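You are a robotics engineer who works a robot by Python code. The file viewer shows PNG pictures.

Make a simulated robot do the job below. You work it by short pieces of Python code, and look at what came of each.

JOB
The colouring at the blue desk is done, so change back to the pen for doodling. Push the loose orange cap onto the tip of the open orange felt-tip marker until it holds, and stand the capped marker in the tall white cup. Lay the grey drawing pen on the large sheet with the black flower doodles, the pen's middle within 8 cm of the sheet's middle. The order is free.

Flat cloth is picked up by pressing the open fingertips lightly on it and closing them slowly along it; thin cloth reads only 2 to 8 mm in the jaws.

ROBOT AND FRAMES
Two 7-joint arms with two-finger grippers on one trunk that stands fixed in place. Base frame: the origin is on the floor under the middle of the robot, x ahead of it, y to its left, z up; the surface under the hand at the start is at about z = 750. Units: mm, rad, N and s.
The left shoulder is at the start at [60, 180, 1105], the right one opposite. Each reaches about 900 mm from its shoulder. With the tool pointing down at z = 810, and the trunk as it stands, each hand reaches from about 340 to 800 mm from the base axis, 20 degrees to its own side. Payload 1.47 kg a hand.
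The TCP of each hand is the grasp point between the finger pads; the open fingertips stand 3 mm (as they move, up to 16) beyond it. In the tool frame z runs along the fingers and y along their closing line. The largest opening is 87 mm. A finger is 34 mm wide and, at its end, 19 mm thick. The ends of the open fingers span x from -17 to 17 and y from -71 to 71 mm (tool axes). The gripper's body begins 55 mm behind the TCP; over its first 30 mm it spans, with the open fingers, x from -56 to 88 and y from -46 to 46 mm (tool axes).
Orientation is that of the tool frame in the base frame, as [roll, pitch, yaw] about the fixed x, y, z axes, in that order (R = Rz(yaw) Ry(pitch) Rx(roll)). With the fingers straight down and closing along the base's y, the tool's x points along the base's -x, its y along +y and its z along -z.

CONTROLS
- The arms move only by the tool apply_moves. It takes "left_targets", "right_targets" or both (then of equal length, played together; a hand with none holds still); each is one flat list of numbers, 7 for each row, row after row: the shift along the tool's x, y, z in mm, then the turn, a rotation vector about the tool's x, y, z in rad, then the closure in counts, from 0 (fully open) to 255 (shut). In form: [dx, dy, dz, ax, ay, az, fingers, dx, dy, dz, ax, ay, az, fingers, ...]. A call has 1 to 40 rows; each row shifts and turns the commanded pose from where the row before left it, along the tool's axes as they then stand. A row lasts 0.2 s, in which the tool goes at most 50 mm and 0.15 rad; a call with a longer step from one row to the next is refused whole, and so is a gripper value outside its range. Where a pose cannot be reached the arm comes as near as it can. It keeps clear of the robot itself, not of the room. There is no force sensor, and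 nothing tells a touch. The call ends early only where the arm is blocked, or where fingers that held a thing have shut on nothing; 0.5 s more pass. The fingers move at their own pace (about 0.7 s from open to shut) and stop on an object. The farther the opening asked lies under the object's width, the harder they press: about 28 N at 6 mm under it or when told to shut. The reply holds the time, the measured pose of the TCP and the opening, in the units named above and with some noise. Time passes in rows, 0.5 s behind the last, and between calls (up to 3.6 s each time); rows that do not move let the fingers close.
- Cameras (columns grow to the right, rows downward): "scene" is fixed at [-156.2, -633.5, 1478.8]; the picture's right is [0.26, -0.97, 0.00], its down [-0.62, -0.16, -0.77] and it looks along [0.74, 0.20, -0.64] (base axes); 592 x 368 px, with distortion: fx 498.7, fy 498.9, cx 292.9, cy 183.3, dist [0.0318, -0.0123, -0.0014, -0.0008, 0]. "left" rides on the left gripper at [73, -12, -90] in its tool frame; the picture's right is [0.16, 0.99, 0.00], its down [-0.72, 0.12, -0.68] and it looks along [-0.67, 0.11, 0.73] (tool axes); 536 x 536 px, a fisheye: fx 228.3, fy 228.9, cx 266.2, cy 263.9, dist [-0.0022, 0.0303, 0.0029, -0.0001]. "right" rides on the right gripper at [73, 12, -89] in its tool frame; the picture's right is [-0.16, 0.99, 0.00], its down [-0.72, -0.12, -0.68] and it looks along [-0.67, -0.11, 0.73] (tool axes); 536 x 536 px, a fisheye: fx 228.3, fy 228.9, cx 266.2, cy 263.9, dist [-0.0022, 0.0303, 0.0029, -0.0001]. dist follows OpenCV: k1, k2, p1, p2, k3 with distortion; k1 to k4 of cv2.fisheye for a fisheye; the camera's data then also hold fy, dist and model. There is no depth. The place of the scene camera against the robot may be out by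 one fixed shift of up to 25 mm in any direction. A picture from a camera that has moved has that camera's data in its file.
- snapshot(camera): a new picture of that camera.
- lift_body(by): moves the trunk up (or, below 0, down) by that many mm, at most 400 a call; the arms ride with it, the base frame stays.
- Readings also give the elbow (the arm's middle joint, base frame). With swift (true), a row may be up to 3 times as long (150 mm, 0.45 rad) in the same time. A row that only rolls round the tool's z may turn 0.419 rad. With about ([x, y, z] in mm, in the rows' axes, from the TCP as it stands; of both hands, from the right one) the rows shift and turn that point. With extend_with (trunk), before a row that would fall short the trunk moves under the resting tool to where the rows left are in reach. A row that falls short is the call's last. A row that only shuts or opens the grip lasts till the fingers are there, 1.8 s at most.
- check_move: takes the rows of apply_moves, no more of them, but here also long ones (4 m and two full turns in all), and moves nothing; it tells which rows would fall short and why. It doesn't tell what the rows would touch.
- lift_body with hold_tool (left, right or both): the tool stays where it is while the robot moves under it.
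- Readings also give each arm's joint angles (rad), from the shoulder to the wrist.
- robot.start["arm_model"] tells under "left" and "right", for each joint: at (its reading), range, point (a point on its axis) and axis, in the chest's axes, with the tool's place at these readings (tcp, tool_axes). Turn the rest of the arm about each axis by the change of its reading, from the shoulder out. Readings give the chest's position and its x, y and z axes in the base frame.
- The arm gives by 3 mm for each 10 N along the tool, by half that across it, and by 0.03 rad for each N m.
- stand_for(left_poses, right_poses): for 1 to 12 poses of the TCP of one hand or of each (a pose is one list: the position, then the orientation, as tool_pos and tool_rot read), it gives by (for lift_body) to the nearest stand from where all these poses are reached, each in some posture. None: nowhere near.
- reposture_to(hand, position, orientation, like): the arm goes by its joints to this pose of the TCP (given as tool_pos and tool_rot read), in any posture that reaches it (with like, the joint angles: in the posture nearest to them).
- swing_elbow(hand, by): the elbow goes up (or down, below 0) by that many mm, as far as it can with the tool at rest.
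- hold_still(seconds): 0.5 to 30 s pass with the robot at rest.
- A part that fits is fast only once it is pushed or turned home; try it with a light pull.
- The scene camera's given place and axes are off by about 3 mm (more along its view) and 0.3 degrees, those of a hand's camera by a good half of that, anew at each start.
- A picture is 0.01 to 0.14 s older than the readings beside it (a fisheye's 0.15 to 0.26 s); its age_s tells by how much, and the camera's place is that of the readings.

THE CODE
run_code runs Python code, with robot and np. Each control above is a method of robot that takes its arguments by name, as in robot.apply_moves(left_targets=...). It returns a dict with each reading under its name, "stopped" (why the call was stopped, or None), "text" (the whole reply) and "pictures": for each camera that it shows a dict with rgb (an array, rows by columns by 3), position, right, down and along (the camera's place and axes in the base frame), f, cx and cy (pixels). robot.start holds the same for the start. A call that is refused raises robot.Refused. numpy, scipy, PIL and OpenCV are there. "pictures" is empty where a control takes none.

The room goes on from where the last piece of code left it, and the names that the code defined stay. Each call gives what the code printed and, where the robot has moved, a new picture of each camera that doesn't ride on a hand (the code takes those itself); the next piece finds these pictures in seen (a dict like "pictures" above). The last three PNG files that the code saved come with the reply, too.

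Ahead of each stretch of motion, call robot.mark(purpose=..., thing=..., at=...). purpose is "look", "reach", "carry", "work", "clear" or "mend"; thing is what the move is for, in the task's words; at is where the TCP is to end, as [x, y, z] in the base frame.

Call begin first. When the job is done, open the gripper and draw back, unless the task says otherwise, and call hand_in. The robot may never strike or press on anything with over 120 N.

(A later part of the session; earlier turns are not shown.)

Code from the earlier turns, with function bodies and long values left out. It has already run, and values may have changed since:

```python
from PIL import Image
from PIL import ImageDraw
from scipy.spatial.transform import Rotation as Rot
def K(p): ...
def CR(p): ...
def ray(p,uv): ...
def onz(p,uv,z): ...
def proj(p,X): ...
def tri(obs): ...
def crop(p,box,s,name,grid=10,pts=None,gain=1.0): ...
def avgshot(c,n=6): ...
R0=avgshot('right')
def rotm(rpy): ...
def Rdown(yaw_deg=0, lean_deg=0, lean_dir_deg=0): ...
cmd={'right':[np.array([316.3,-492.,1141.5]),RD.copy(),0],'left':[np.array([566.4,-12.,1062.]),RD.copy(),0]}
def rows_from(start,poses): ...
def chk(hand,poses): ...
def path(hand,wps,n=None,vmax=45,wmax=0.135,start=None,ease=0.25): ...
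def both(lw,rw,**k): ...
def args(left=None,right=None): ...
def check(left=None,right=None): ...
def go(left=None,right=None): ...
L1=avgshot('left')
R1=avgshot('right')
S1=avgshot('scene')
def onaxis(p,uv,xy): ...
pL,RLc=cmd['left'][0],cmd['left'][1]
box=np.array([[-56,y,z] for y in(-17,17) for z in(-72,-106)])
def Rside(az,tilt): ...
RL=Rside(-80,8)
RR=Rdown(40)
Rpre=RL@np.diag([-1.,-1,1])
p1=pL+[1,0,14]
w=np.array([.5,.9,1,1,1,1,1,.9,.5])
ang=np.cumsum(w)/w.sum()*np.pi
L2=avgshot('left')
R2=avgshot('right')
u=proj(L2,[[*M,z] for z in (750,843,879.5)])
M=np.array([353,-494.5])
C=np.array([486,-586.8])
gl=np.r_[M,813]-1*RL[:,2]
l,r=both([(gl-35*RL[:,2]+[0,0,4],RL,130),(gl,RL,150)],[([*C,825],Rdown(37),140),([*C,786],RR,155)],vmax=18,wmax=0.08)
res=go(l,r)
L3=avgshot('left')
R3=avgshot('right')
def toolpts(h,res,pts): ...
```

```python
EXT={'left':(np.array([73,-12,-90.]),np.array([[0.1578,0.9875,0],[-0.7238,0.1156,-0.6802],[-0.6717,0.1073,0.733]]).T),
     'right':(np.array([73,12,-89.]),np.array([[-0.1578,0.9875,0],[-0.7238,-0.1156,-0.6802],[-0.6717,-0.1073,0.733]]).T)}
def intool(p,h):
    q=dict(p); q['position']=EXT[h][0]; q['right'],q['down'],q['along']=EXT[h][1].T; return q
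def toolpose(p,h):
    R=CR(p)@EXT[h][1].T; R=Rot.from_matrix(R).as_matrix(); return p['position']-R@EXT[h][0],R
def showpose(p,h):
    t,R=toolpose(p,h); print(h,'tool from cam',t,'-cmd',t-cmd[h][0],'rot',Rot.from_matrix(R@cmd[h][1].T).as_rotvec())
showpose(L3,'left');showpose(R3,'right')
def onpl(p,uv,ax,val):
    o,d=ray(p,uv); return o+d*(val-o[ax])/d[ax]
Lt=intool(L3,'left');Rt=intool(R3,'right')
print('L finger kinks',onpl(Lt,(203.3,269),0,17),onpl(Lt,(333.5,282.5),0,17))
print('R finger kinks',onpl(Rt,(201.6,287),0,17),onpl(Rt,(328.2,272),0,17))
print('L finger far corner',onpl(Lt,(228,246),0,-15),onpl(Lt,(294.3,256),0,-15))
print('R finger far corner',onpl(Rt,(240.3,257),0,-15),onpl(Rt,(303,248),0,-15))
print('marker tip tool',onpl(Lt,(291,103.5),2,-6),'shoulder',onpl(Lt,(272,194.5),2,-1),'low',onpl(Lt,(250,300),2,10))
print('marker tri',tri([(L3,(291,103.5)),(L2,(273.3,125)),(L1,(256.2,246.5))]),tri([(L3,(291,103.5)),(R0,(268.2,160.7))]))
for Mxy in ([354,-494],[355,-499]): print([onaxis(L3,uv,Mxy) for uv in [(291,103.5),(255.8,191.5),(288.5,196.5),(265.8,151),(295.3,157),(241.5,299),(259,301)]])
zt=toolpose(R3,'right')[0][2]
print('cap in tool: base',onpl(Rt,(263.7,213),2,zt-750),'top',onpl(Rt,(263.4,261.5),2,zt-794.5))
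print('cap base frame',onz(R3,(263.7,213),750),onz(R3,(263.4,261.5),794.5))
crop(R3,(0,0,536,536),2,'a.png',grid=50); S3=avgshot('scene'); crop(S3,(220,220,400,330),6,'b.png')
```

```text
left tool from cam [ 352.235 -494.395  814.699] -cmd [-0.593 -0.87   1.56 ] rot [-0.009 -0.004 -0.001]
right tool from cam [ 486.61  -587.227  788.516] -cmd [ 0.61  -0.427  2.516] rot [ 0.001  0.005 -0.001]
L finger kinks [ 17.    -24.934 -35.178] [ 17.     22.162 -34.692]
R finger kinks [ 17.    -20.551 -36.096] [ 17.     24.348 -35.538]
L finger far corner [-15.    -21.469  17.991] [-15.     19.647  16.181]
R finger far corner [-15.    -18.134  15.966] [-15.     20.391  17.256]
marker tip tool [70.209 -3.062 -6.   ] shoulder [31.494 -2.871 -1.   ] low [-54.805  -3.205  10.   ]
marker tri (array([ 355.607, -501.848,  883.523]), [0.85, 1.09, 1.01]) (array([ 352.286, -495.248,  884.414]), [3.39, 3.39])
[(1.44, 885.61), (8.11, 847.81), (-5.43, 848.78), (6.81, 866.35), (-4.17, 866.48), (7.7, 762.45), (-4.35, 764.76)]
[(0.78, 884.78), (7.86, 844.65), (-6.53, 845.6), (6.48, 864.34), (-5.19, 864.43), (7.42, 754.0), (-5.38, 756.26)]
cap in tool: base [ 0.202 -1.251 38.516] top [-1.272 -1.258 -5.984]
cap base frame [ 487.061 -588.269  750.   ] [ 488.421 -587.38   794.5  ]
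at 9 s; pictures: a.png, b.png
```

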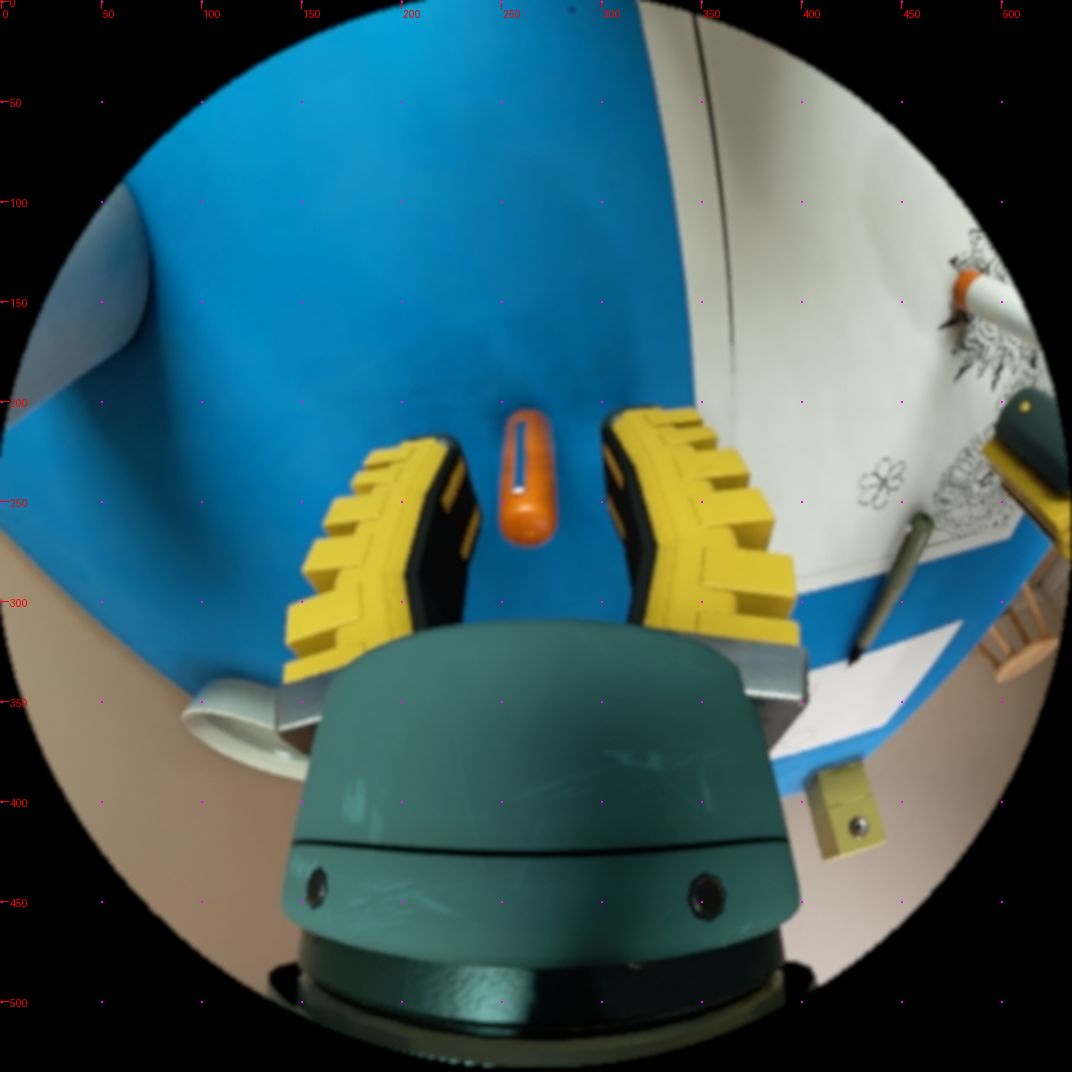

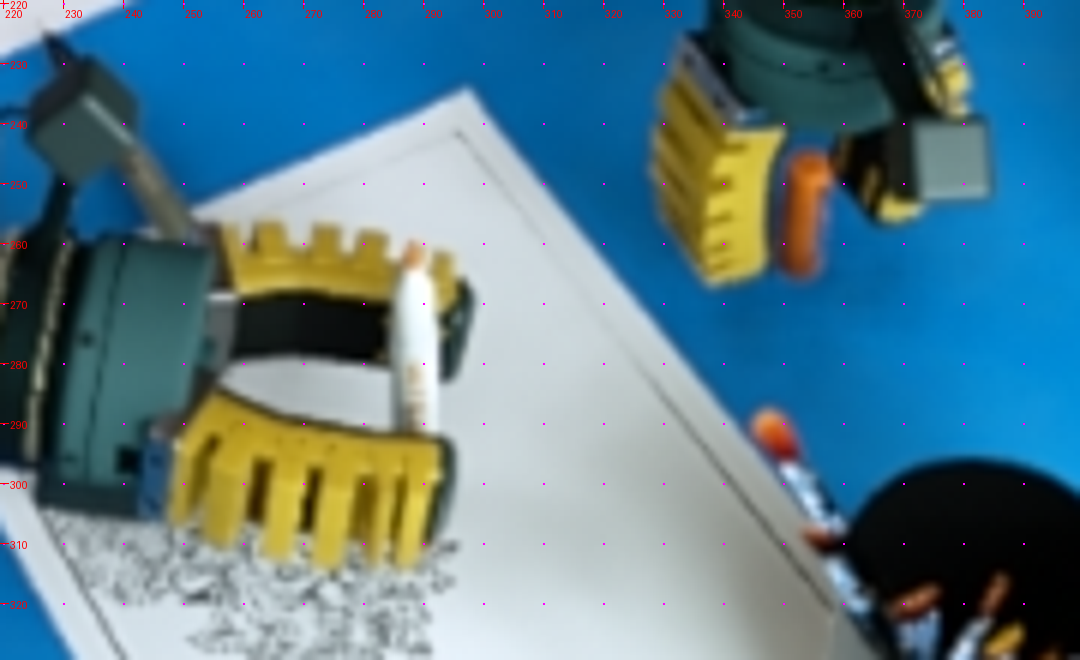

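```python
gl=cmd['left'][0]-1.9*RL[:,1]+1.0*RL[:,2]; gr=cmd['right'][0]-2.4*RR[:,1]+[0,0,-2]
l=[(gl,RL,170),(gl,RL,200),(gl,RL,232)]
r=[(gr,RR,170),(gr,RR,197),(gr,RR,255)]
robot.mark(purpose='reach',thing='orange cap (right hand) and open orange marker (left hand)',at=[float(x) for x in gr])
res=go(l,r)
L4=avgshot('left');R4=avgshot('right');S4=avgshot('scene')
showpose(L4,'left');showpose(R4,'right')
crop(L4,(170,20,370,320),4,'a.png',grid=20);crop(R4,(180,170,350,320),6,'b.png',grid=20);crop(S4,(220,220,400,330),6,'c.png')
```

```text
stopped: None clock 10.5 chest [29.8, -0.2, 1105.2]
left meas [354.0, -492.7, 812.9] meas-cmd [-0.871  1.47  -0.1  ] rot err [-0.009 -0.005 -0.001] gap 10.7 elbow [354.7, -13.3, 1005.2]
right meas [485.5, -589.2, 785.7] meas-cmd [-2.043 -0.561  1.7  ] rot err [-0.003  0.005 -0.001] gap 2.1 elbow [282.7, -449.0, 1209.1]
left tool from cam [ 352.957 -492.818  814.629] -cmd [-1.915  1.353  1.629] rot [-0.008 -0.004 -0.   ]
right tool from cam [ 487.146 -589.632  786.754] -cmd [-0.397 -0.994  2.754] rot [-0.001  0.003 -0.003]
at 11 s; pictures: scene, a.png, b.png, c.png
```

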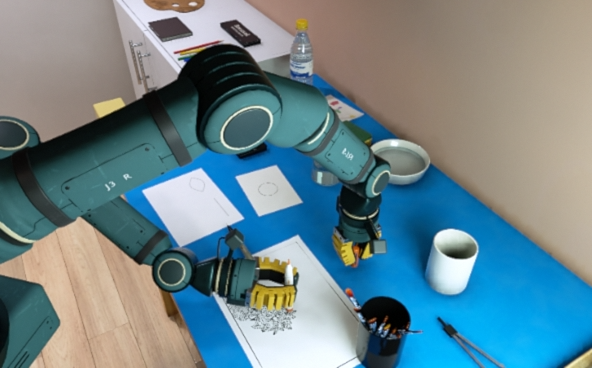

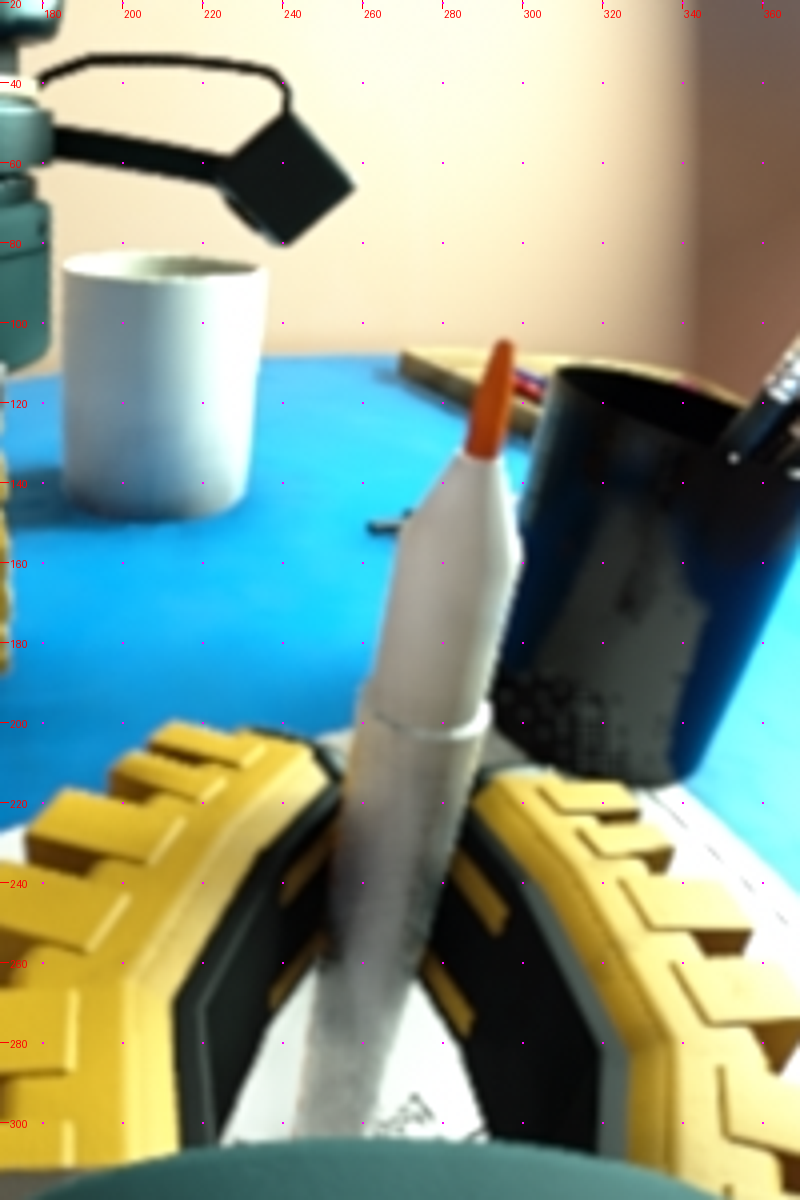

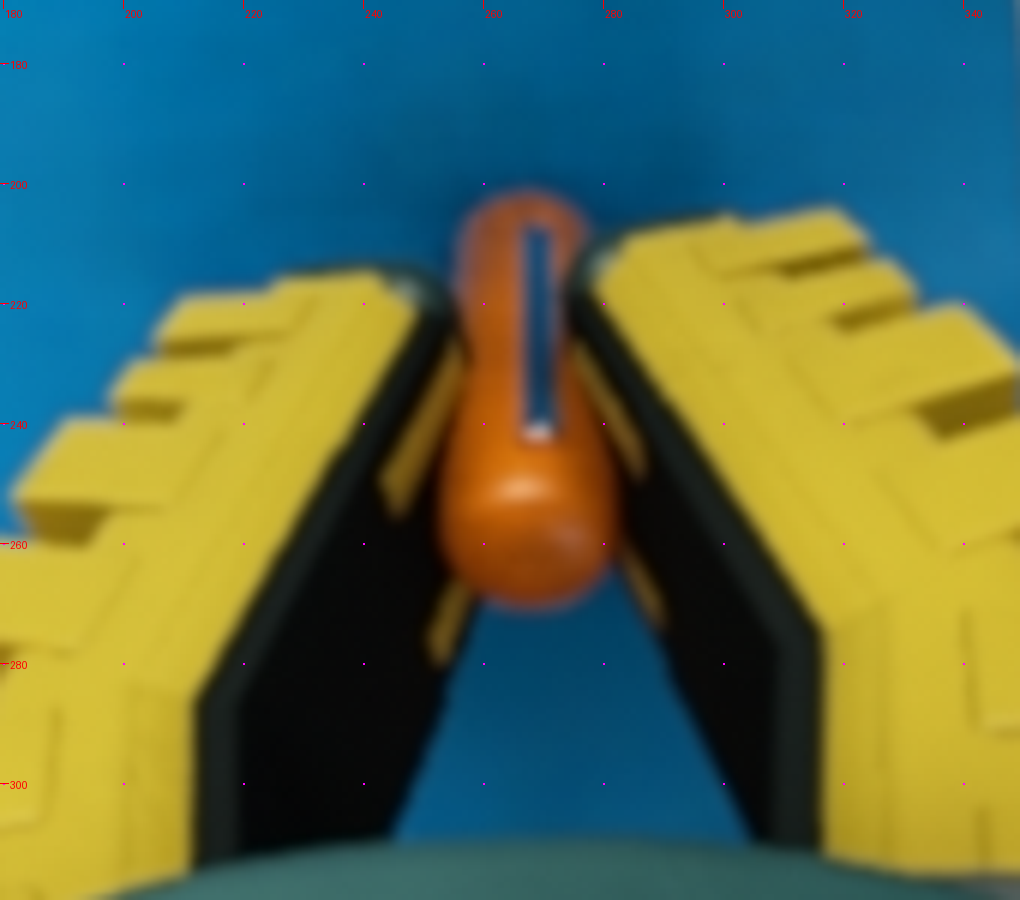

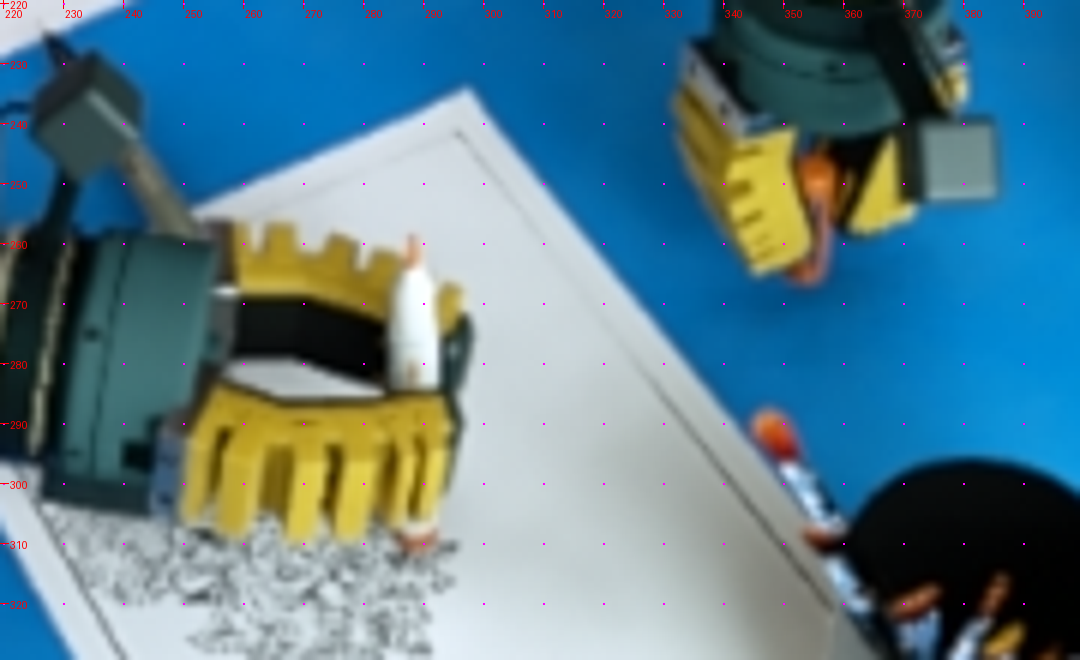

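```python
res=robot.hold_still(seconds=0.5); print(res['text'])
L4=avgshot('left');R4=avgshot('right',10);S4=avgshot('scene')
showpose(L4,'left');showpose(R4,'right')
from scipy.ndimage import gaussian_filter
def sharpen(p,sig=1.2,it=15):
    a=(p['rgb'].astype(float)+2); e=a.copy()
    for i in range(it): e*=gaussian_filter(a/np.maximum(gaussian_filter(e,(sig,sig,0)),1e-3),(sig,sig,0))
    q=dict(p); q['rgb']=np.clip(e-2,0,255).astype(np.uint8); return q
crop(sharpen(R4),(225,190,310,290),10,'a.png',gain=1.6);crop(L4,(90,100,210,240),7,'b.png');crop(sharpen(S4,0.7),(325,225,390,275),16,'c.png')
```

```text
clock: 11.0
left_tool_pos: [354.2, -492.7, 812.8]
left_tool_rot: [-3.117, -1.441, -1.421]
left_finger_gap: 10.7
left_joint angles: [-0.382, 1.955, 0.777, 1.246, -0.778, -0.541, 2.384]
left_elbow: [354.7, -13.3, 1005.2]
right_tool_pos: [485.5, -589.2, 785.7]
right_tool_rot: [3.141, -0.006, -2.444]
right_finger_gap: 2.1
right_joint angles: [0.763, 0.918, -0.037, 1.292, -0.339, 0.714, -1.244]
right_elbow: [282.7, -449.0, 1209.1]
trunk travel left (down, up): [-105.0, 125.0]
chest position: [29.9, -0.2, 1105.1]
chest axes: [[1.0, 0.0, 0.0002], [0.0, 1.0, -0.0003], [-0.0002, 0.0003, 1.0]]
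left tool from cam [ 353.16  -492.711  814.522] -cmd [-1.711  1.459  1.522] rot [-0.008 -0.004 -0.   ]
right tool from cam [ 487.135 -589.628  786.748] -cmd [-0.408 -0.99   2.748] rot [-0.001  0.003 -0.002]
at 11 s; pictures: scene, a.png, b.png, c.png
```

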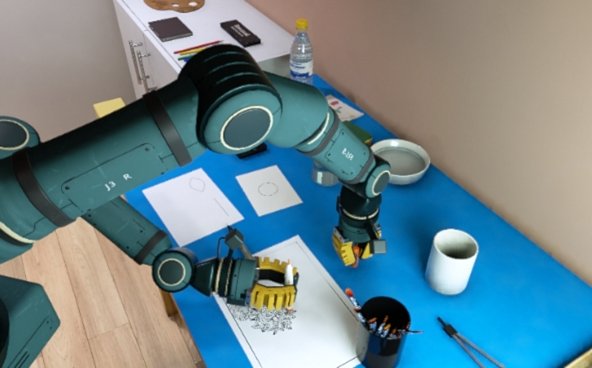

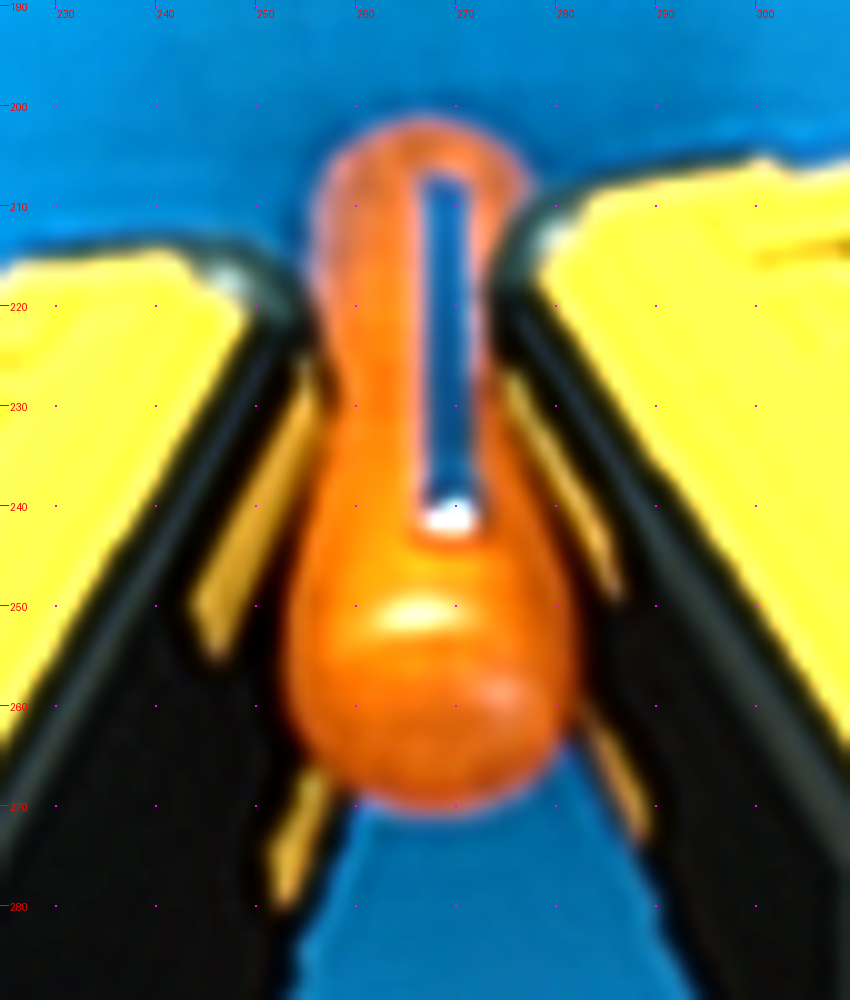

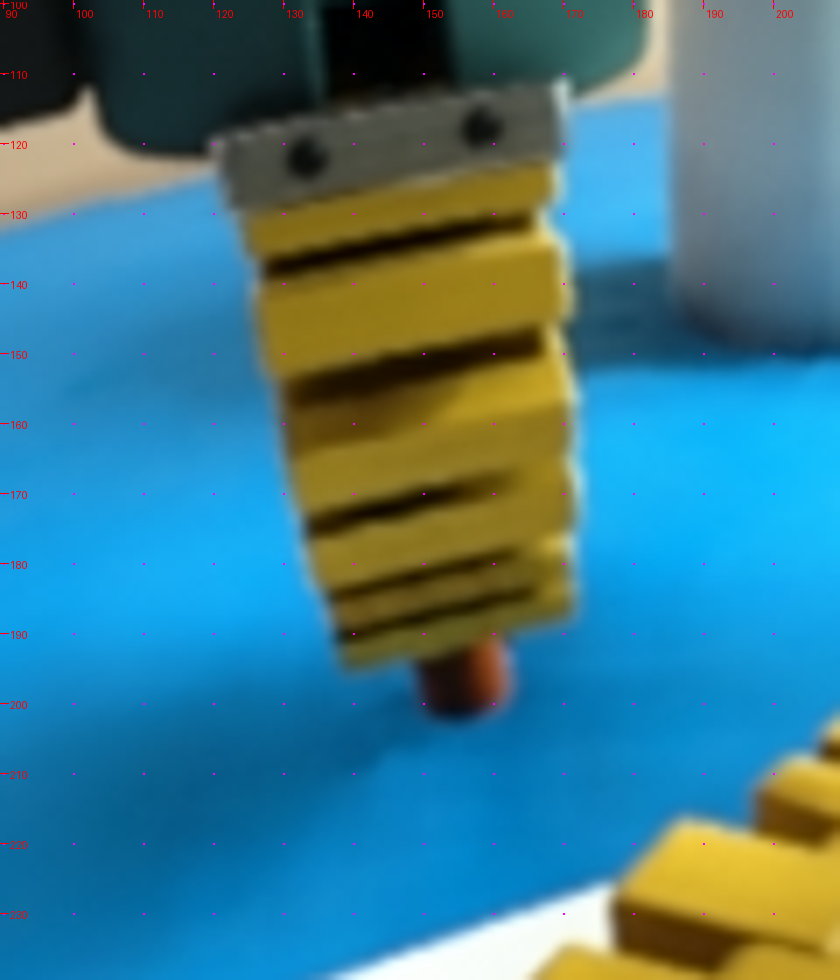

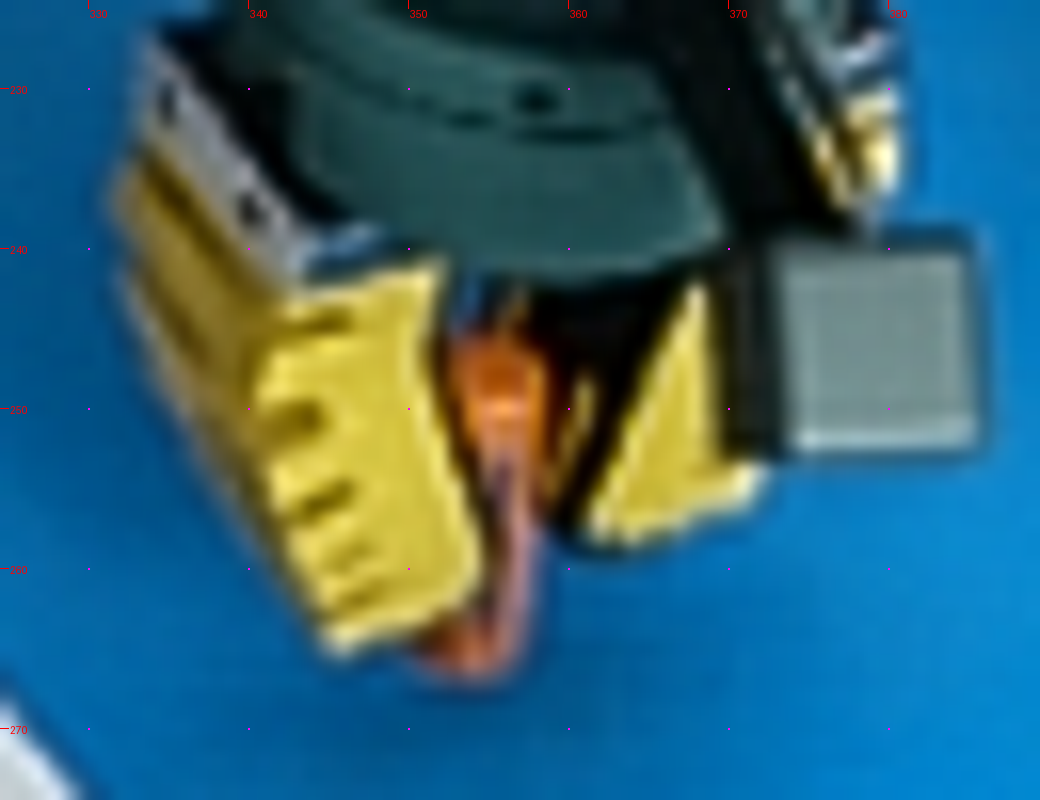

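```python
print(onz(R1,(413.3,80.3),750),onz(R3,(484,144),750))
Mr=np.array([351,-494.5]); T=Mr-2.2*RR[:2,0]
c0=cmd['right'][0][:2]
r=path('right',[([*c0,825],RR,255),([*(c0+0.45*(T-c0)),925],RR,255),([*T,931],RR,255)],vmax=35)
l=[(cmd['left'][0],RL,255)]*len(r)
for a in r: print(a[0])
check(l,r)
robot.mark(purpose='carry',thing='orange cap',at=[float(T[0]),float(T[1]),931])
res=go(l,r)
L5=avgshot('left');R5=avgshot('right',10);S5=avgshot('scene')
showpose(L5,'left');showpose(R5,'right')
crop(L5,(190,0,390,300),4,'a.png',grid=20);crop(sharpen(R5),(215,130,320,290),7,'b.png');crop(S5,(220,180,400,330),6,'c.png')
```

```text
[ 349.823 -493.203  750.   ] [ 351.403 -492.634  750.   ]
[ 487.543 -588.639  792.705]
[ 487.543 -588.639  814.559]
[ 484.736 -586.65   845.528]
[ 471.269 -577.108  879.526]
[ 451.143 -562.848  908.532]
[ 429.374 -547.423  924.367]
[ 406.674 -531.339  928.019]
[ 380.077 -512.494  930.26 ]
[ 360.484 -498.611  930.94 ]
[ 352.685 -493.086  931.   ]
every row is in reach
stopped: None clock 13.5 chest [30.0, -0.5, 1105.1]
left meas [355.0, -494.0, 813.1] meas-cmd [0.129 0.17  0.1  ] rot err [-0.004 -0.003 -0.002] gap 8.7 elbow [354.4, -13.8, 1005.7]
right meas [352.6, -491.6, 933.6] meas-cmd [-0.085  1.486  2.6  ] rot err [-0.003  0.005 -0.001] gap 0.9 elbow [168.3, -385.6, 1386.5]
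left tool from cam [ 354.398 -493.36   814.476] -cmd [-0.474  0.81   1.476] rot [-0.005 -0.003 -0.002]
right tool from cam [ 354.079 -492.157  933.752] -cmd [1.394 0.929 2.752] rot [ 0.001  0.004 -0.001]
at 13 s; pictures: scene, a.png, b.png, c.png
```

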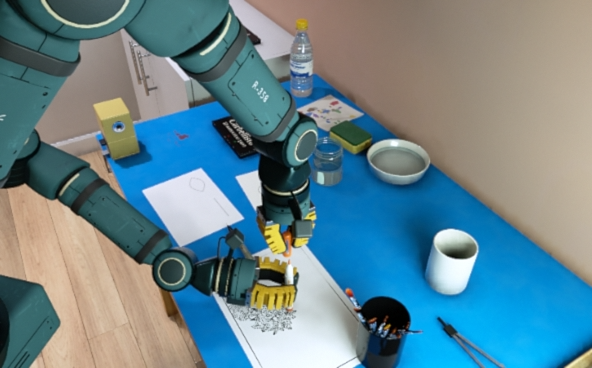

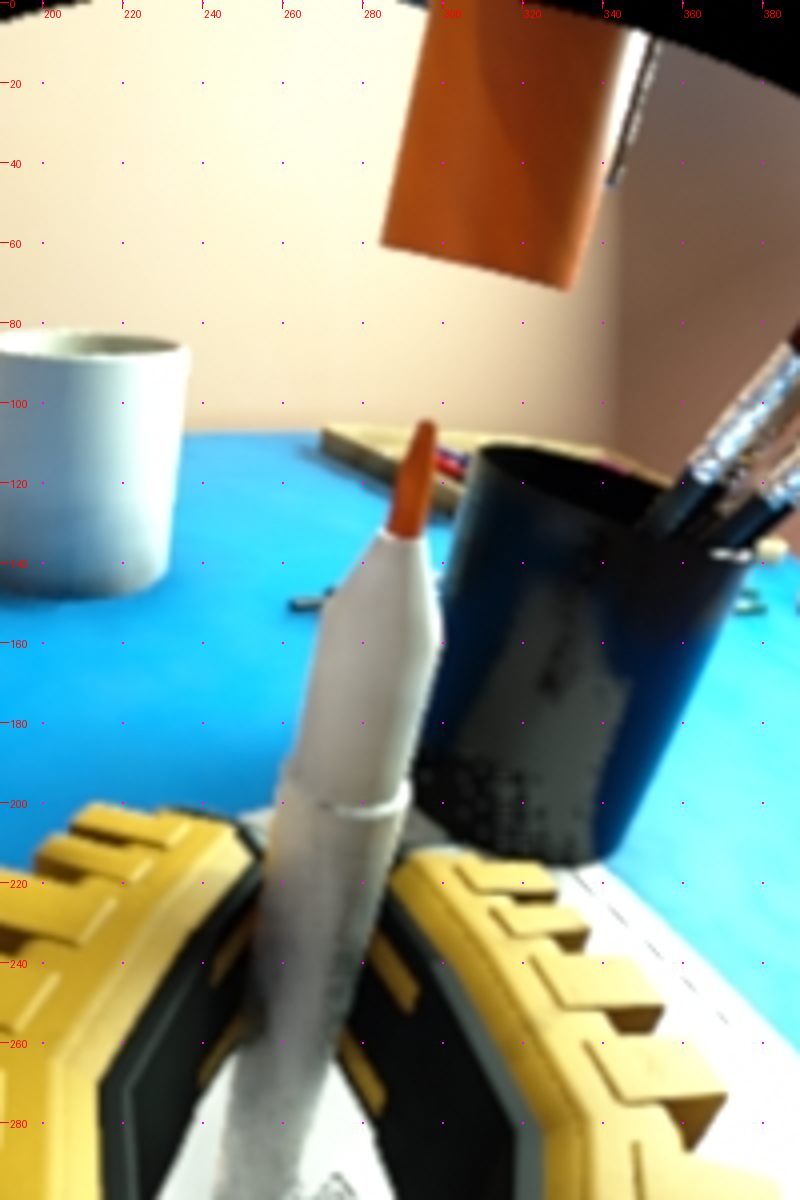

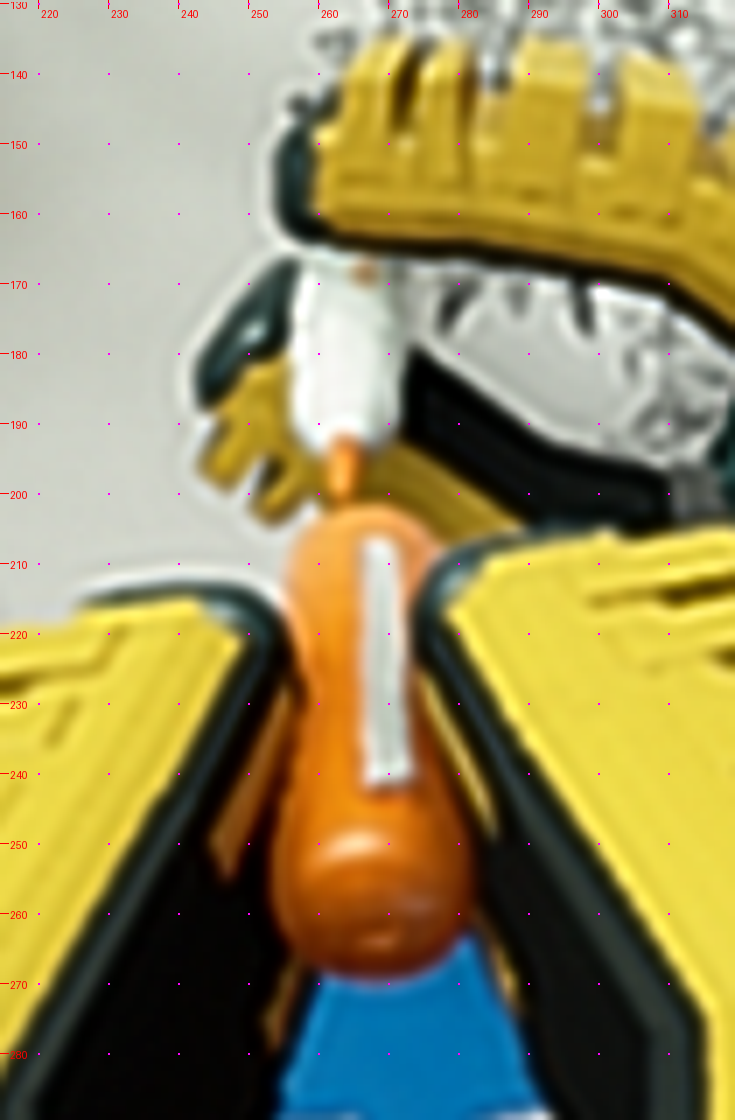

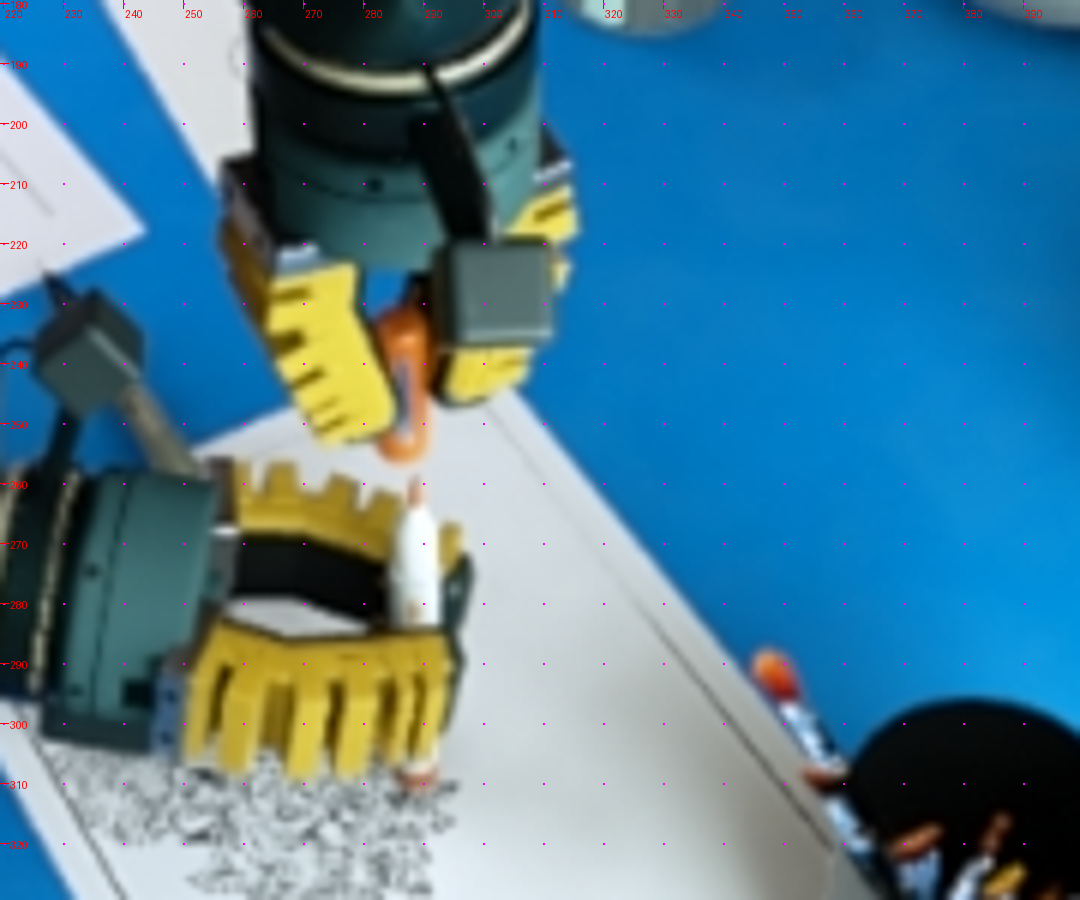

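```python
from scipy.ndimage import map_coordinates
def rect(p,xy,z0,z1,w=14,res=0.1):
    n=np.r_[np.array(xy)-p['position'][:2],0]; n/=np.linalg.norm(n); rt=np.array([n[1],-n[0],0])
    s=np.arange(-w,w+1e-6,res); z=np.arange(z1,z0,-res)
    X=np.r_[xy,0]+s[None,:,None]*rt+z[:,None,None]*np.array([0,0,1.])
    uv=proj(p,X.reshape(-1,3))
    im=np.stack([map_coordinates(p['rgb'][...,c].astype(float),[uv[:,1],uv[:,0]],order=3) for c in range(3)],-1).reshape(len(z),len(s),3)
    return np.clip(im,0,255),s,z,rt
def rectshow(items,z0,z1,name,w=16):
    ims=[]
    for p,xy in items:
        im,s,z,rt=rect(p,xy,z0,z1,w); I=Image.fromarray(im.astype(np.uint8)); d=ImageDraw.Draw(I)
        for zz in range(int(z0)//5*5+5,int(z1),5):
            y=(z1-zz)*10; d.text((0,y-5),str(zz),fill=(255,0,255))
            for ss in (-7,0,7): d.ellipse([(w+ss)*10-1,y-1,(w+ss)*10+1,y+1],fill=(0,255,0))
        ims.append(np.array(I)); print('right dir',rt)
    Image.fromarray(np.hstack(ims)).save(name)
ML=[356.0,-495.5]; MR=[352.6,-495.0]; MS=[350.5,-493]
print('L marker',[onaxis(L5,uv,ML) for uv in [(296.3,104.3),(259,194),(292,197.5),(270.5,151),(299.7,157),(285,132),(295,134)]])
print('L cap',[onaxis(L5,uv,ML) for uv in [(284.3,60.3),(332.3,72),(296,3),(346.5,10)]])
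print('R marker',[onaxis(R5,uv,MR) for uv in [(263.4,201),(263.6,193),(256,186),(271.7,186),(256.5,172)]])
print('R cap',[onaxis(R5,uv,MR) for uv in [(255.6,212),(278,211),(253,254),(282,254)]])
rectshow([(L5,ML),(sharpen(R5),MR),(S5,MS)],830,935,'a.png')
```

```text
L marker [(0.02, 885.13), (7.14, 845.11), (-6.82, 846.99), (5.59, 865.55), (-5.57, 865.76), (1.76, 874.19), (-1.86, 874.28)]
L cap [(6.75, 899.08), (-8.71, 898.93), (6.67, 917.61), (-7.94, 919.09)]
R marker [(0.27, 883.26), (0.33, 870.27), (-5.64, 857.42), (6.53, 856.83), (-6.35, 824.82)]
R cap [(-4.47, 898.61), (9.57, 896.75), (-4.35, 939.1), (9.65, 938.74)]
right dir [-0.999 -0.044  0.   ]
right dir [ 0.492 -0.871  0.   ]
right dir [ 0.267 -0.964  0.   ]
at 13 s; pictures: a.png
```

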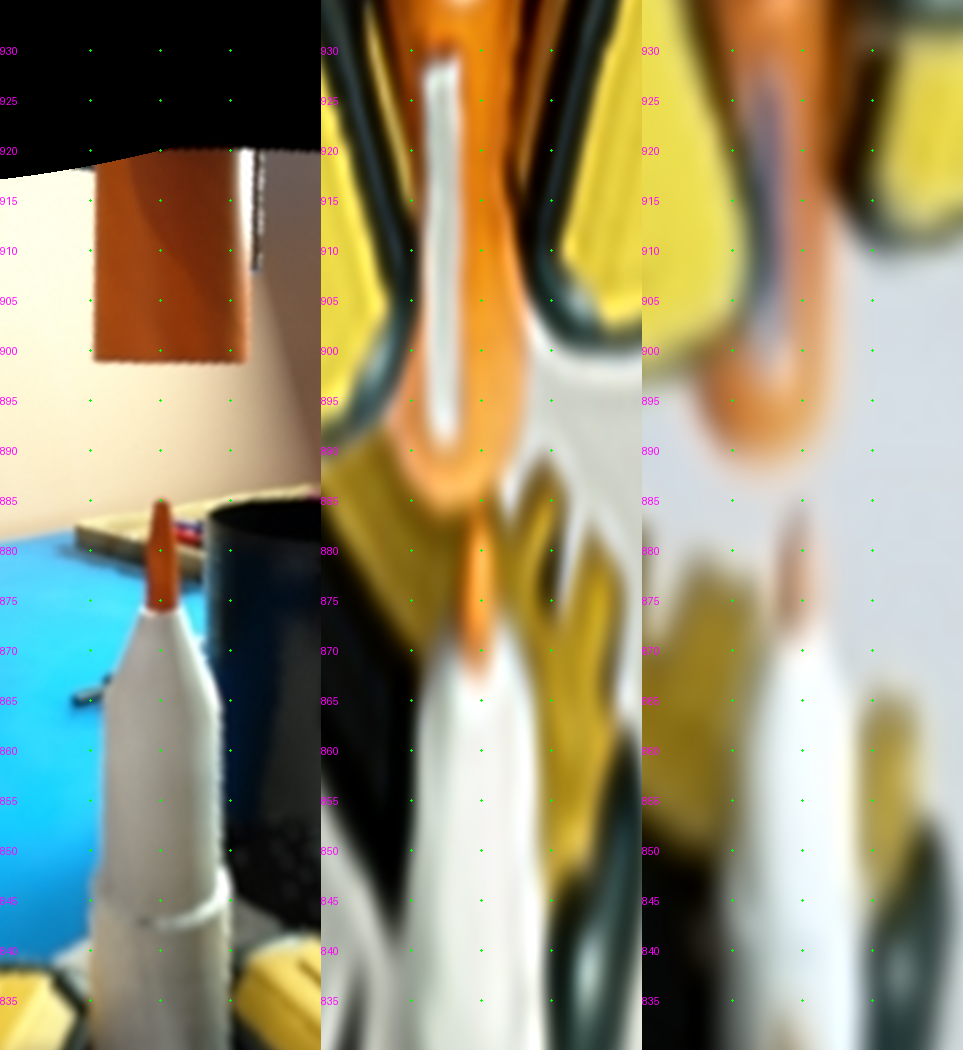

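```python
c=cmd['right'][0]
t=c+[0.9,-2.1,-27]
r=[(c+[0.7,-1.7,-6],RR,255),(c+[0.9,-2.1,-15],RR,255),(c+[0.9,-2.1,-23],RR,255),(t,RR,255)]
robot.mark(purpose='carry',thing='orange cap onto the marker tip',at=[float(x) for x in t])
res=go(right=r)
def look(z0=825,z1=925):
    L=avgshot('left');R=avgshot('right',10);S=avgshot('scene')
    showpose(L,'left');showpose(R,'right')
    rectshow([(L,ML),(sharpen(R),MR),(S,MS)],z0,z1,'a.png')
    return L,R,S
L6,R6,S6=look()
crop(S6,(200,180,400,330),5,'c.png')
```

```text
stopped: None clock 14.7 chest [30.1, -0.4, 1105.1]
left meas [355.2, -494.0, 813.1] meas-cmd [0.329 0.17  0.1  ] rot err [-0.004 -0.003 -0.002] gap 8.7 elbow [354.4, -13.8, 1005.7]
right meas [352.8, -494.0, 905.5] meas-cmd [-0.785  1.186  1.5  ] rot err [-0.002  0.006 -0.001] gap 0.9 elbow [186.2, -394.1, 1374.4]
left tool from cam [ 354.505 -493.359  814.476] -cmd [-0.366  0.811  1.476] rot [-0.005 -0.003 -0.002]
right tool from cam [ 353.848 -493.931  905.312] -cmd [0.263 1.255 1.312] rot [0.    0.003 0.   ]
right dir [-0.999 -0.042  0.   ]
right dir [ 0.509 -0.861  0.   ]
right dir [ 0.267 -0.964  0.   ]
at 15 s; pictures: scene, a.png, c.png
```

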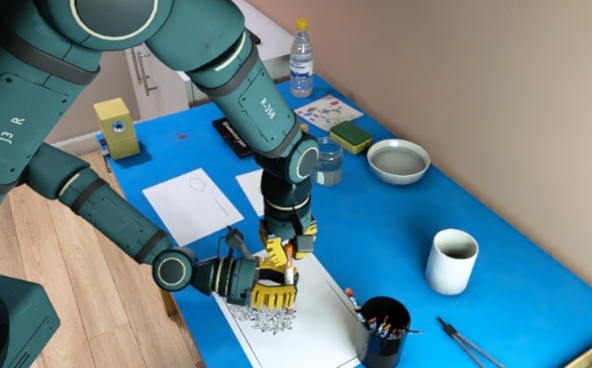

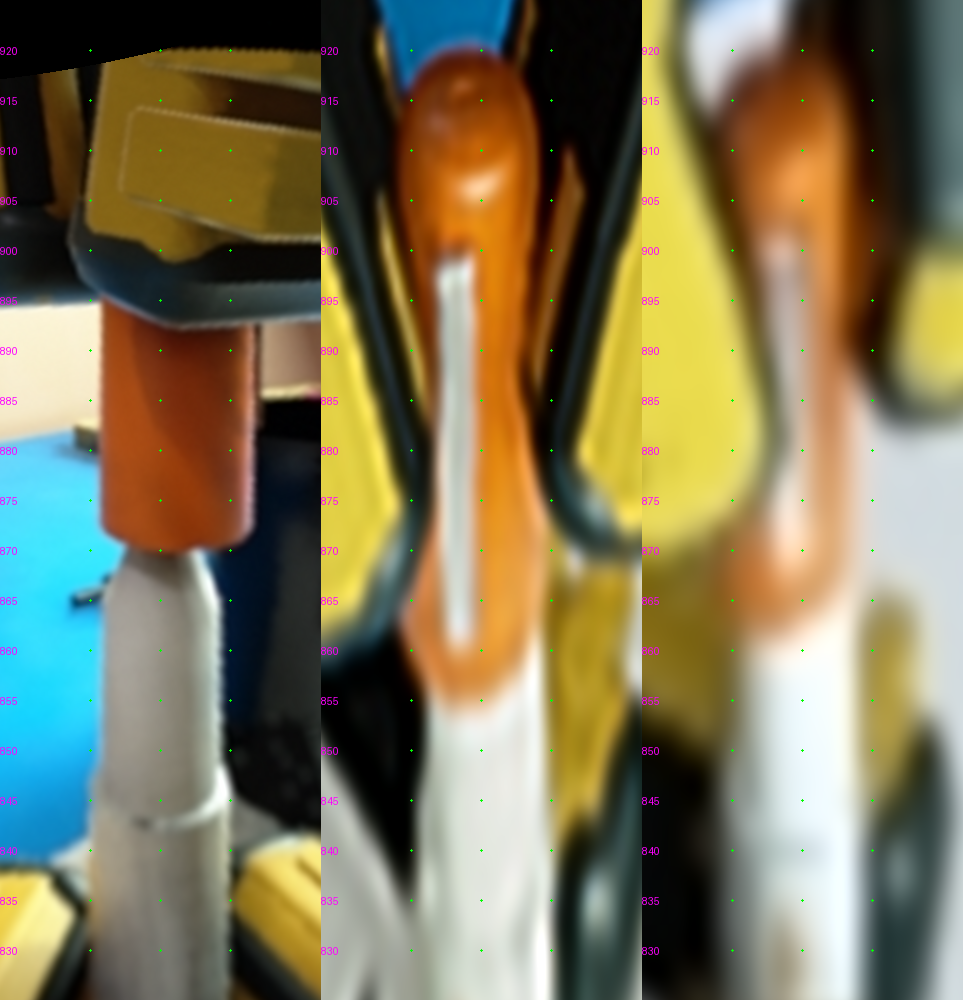

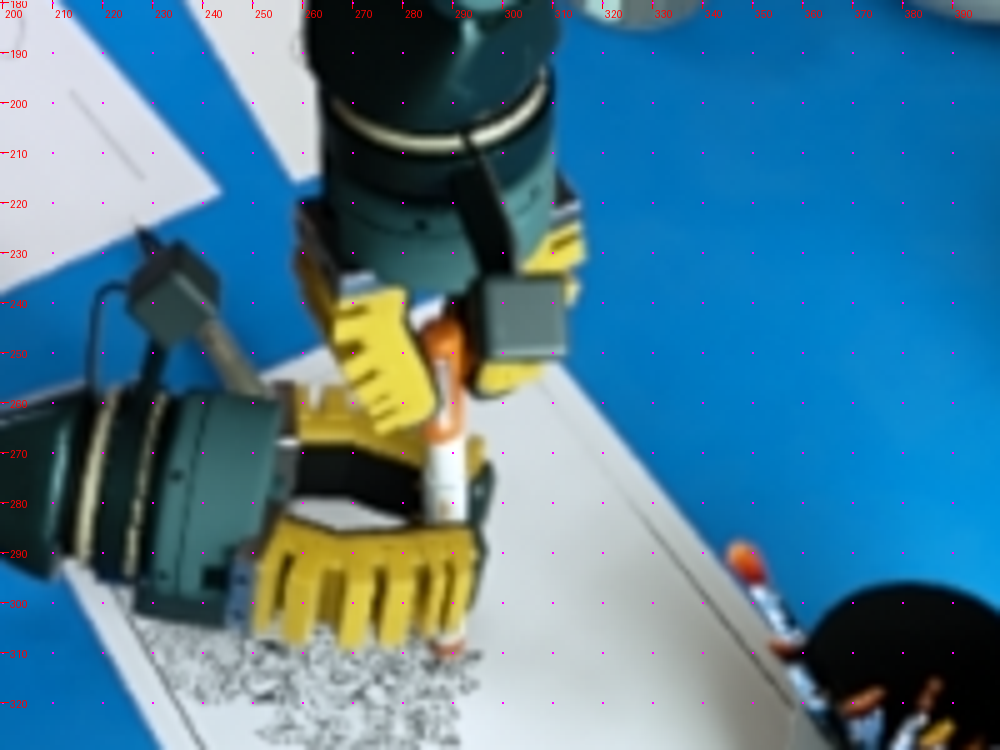

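```python
c=cmd['right'][0]
r=[(c+[1.6,-0.55,-dz],RR,255) for dz in (1.5,4,7,11,15,19,22,24)]
robot.mark(purpose='work',thing='orange cap onto the marker tip',at=[float(x) for x in r[-1][0]])
res=go(right=r)
L7,R7,S7=look()
```

```text
stopped: None clock 16.5 chest [30.1, -0.4, 1105.1]
left meas [355.0, -493.9, 812.8] meas-cmd [ 0.129  0.27  -0.2  ] rot err [-0.004 -0.003 -0.001] gap 8.7 elbow [352.6, -13.3, 1002.4]
right meas [354.4, -494.4, 882.6] meas-cmd [-0.785  1.336  2.6  ] rot err [-0.002  0.003 -0.001] gap 0.9 elbow [196.9, -404.2, 1360.3]
left tool from cam [ 354.393 -493.327  814.145] -cmd [-0.479  0.843  1.145] rot [-0.004 -0.003 -0.002]
right tool from cam [ 354.778 -494.421  883.324] -cmd [-0.407  1.315  3.324] rot [-0.001  0.002 -0.001]
right dir [-0.999 -0.044  0.   ]
right dir [ 0.517 -0.856  0.   ]
right dir [ 0.267 -0.964  0.   ]
at 17 s; pictures: scene, a.png
```

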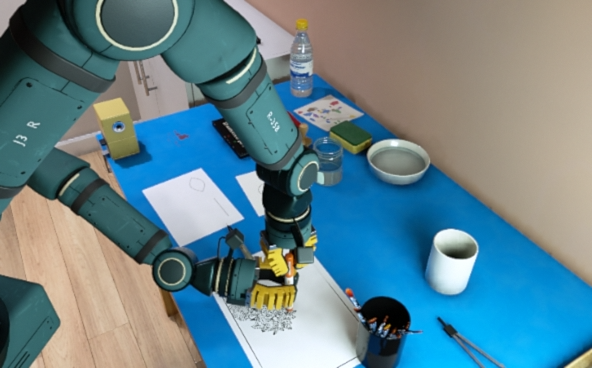

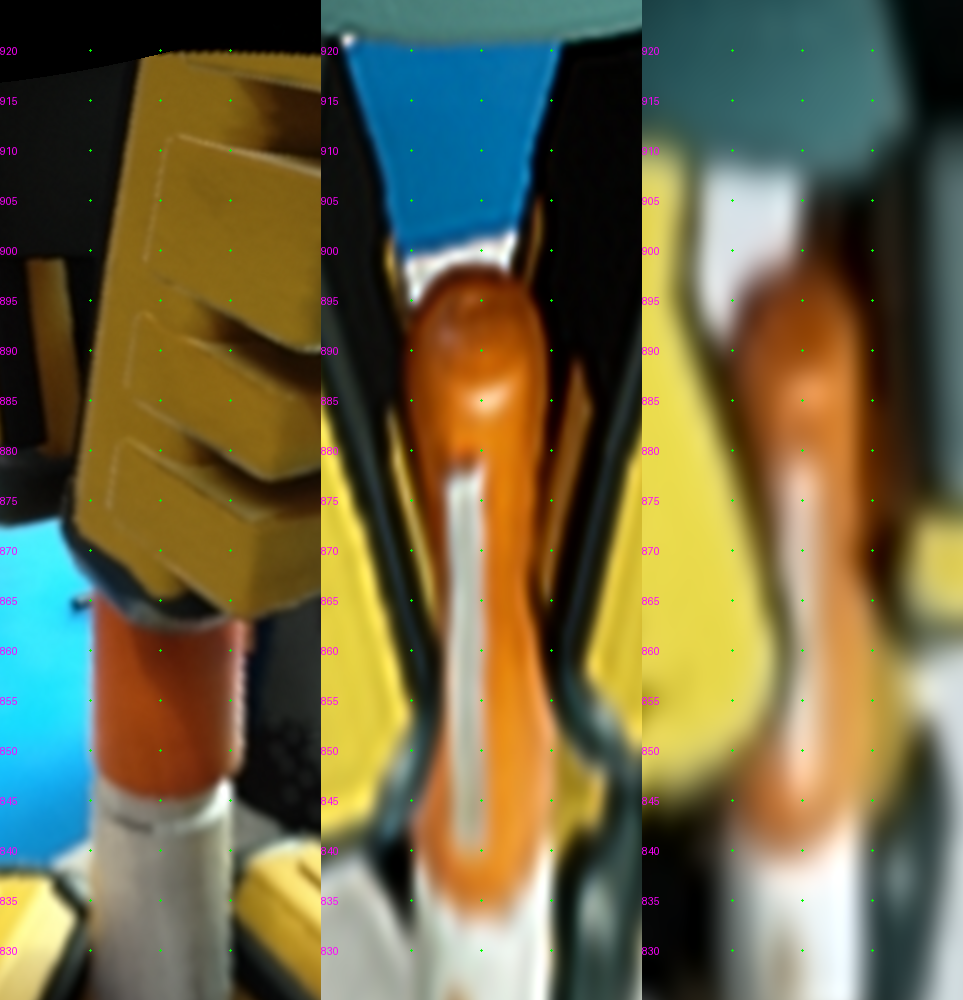

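```python
c=cmd['right'][0]
r=[(c+[0,0,-dz],RR,255) for dz in (2,4,6,7.5,7.5)]
robot.mark(purpose='work',thing='press the orange cap home on the marker',at=[float(x) for x in r[-1][0]])
res=go(right=r)
L8,R8,S8=look()
```

```text
stopped: None clock 17.6 chest [29.7, 0.1, 1105.2]
left meas [355.0, -493.9, 812.7] meas-cmd [ 0.129  0.27  -0.3  ] rot err [-0.003 -0.003  0.001] gap 8.7 elbow [353.2, -14.9, 1004.2]
right meas [355.3, -495.1, 880.5] meas-cmd [0.115 0.636 8.   ] rot err [-0.001 -0.001 -0.001] gap 5.2 elbow [199.9, -404.0, 1356.4]
left tool from cam [ 354.334 -493.392  814.112] -cmd [-0.537  0.778  1.112] rot [-0.004 -0.003 -0.002]
right tool from cam [ 353.975 -496.544  880.299] -cmd [-1.21  -0.808  7.799] rot [-0.003  0.001 -0.001]
right dir [-0.999 -0.045  0.   ]
right dir [ 0.53  -0.848  0.   ]
right dir [ 0.267 -0.964  0.   ]
at 18 s; pictures: scene, a.png
```

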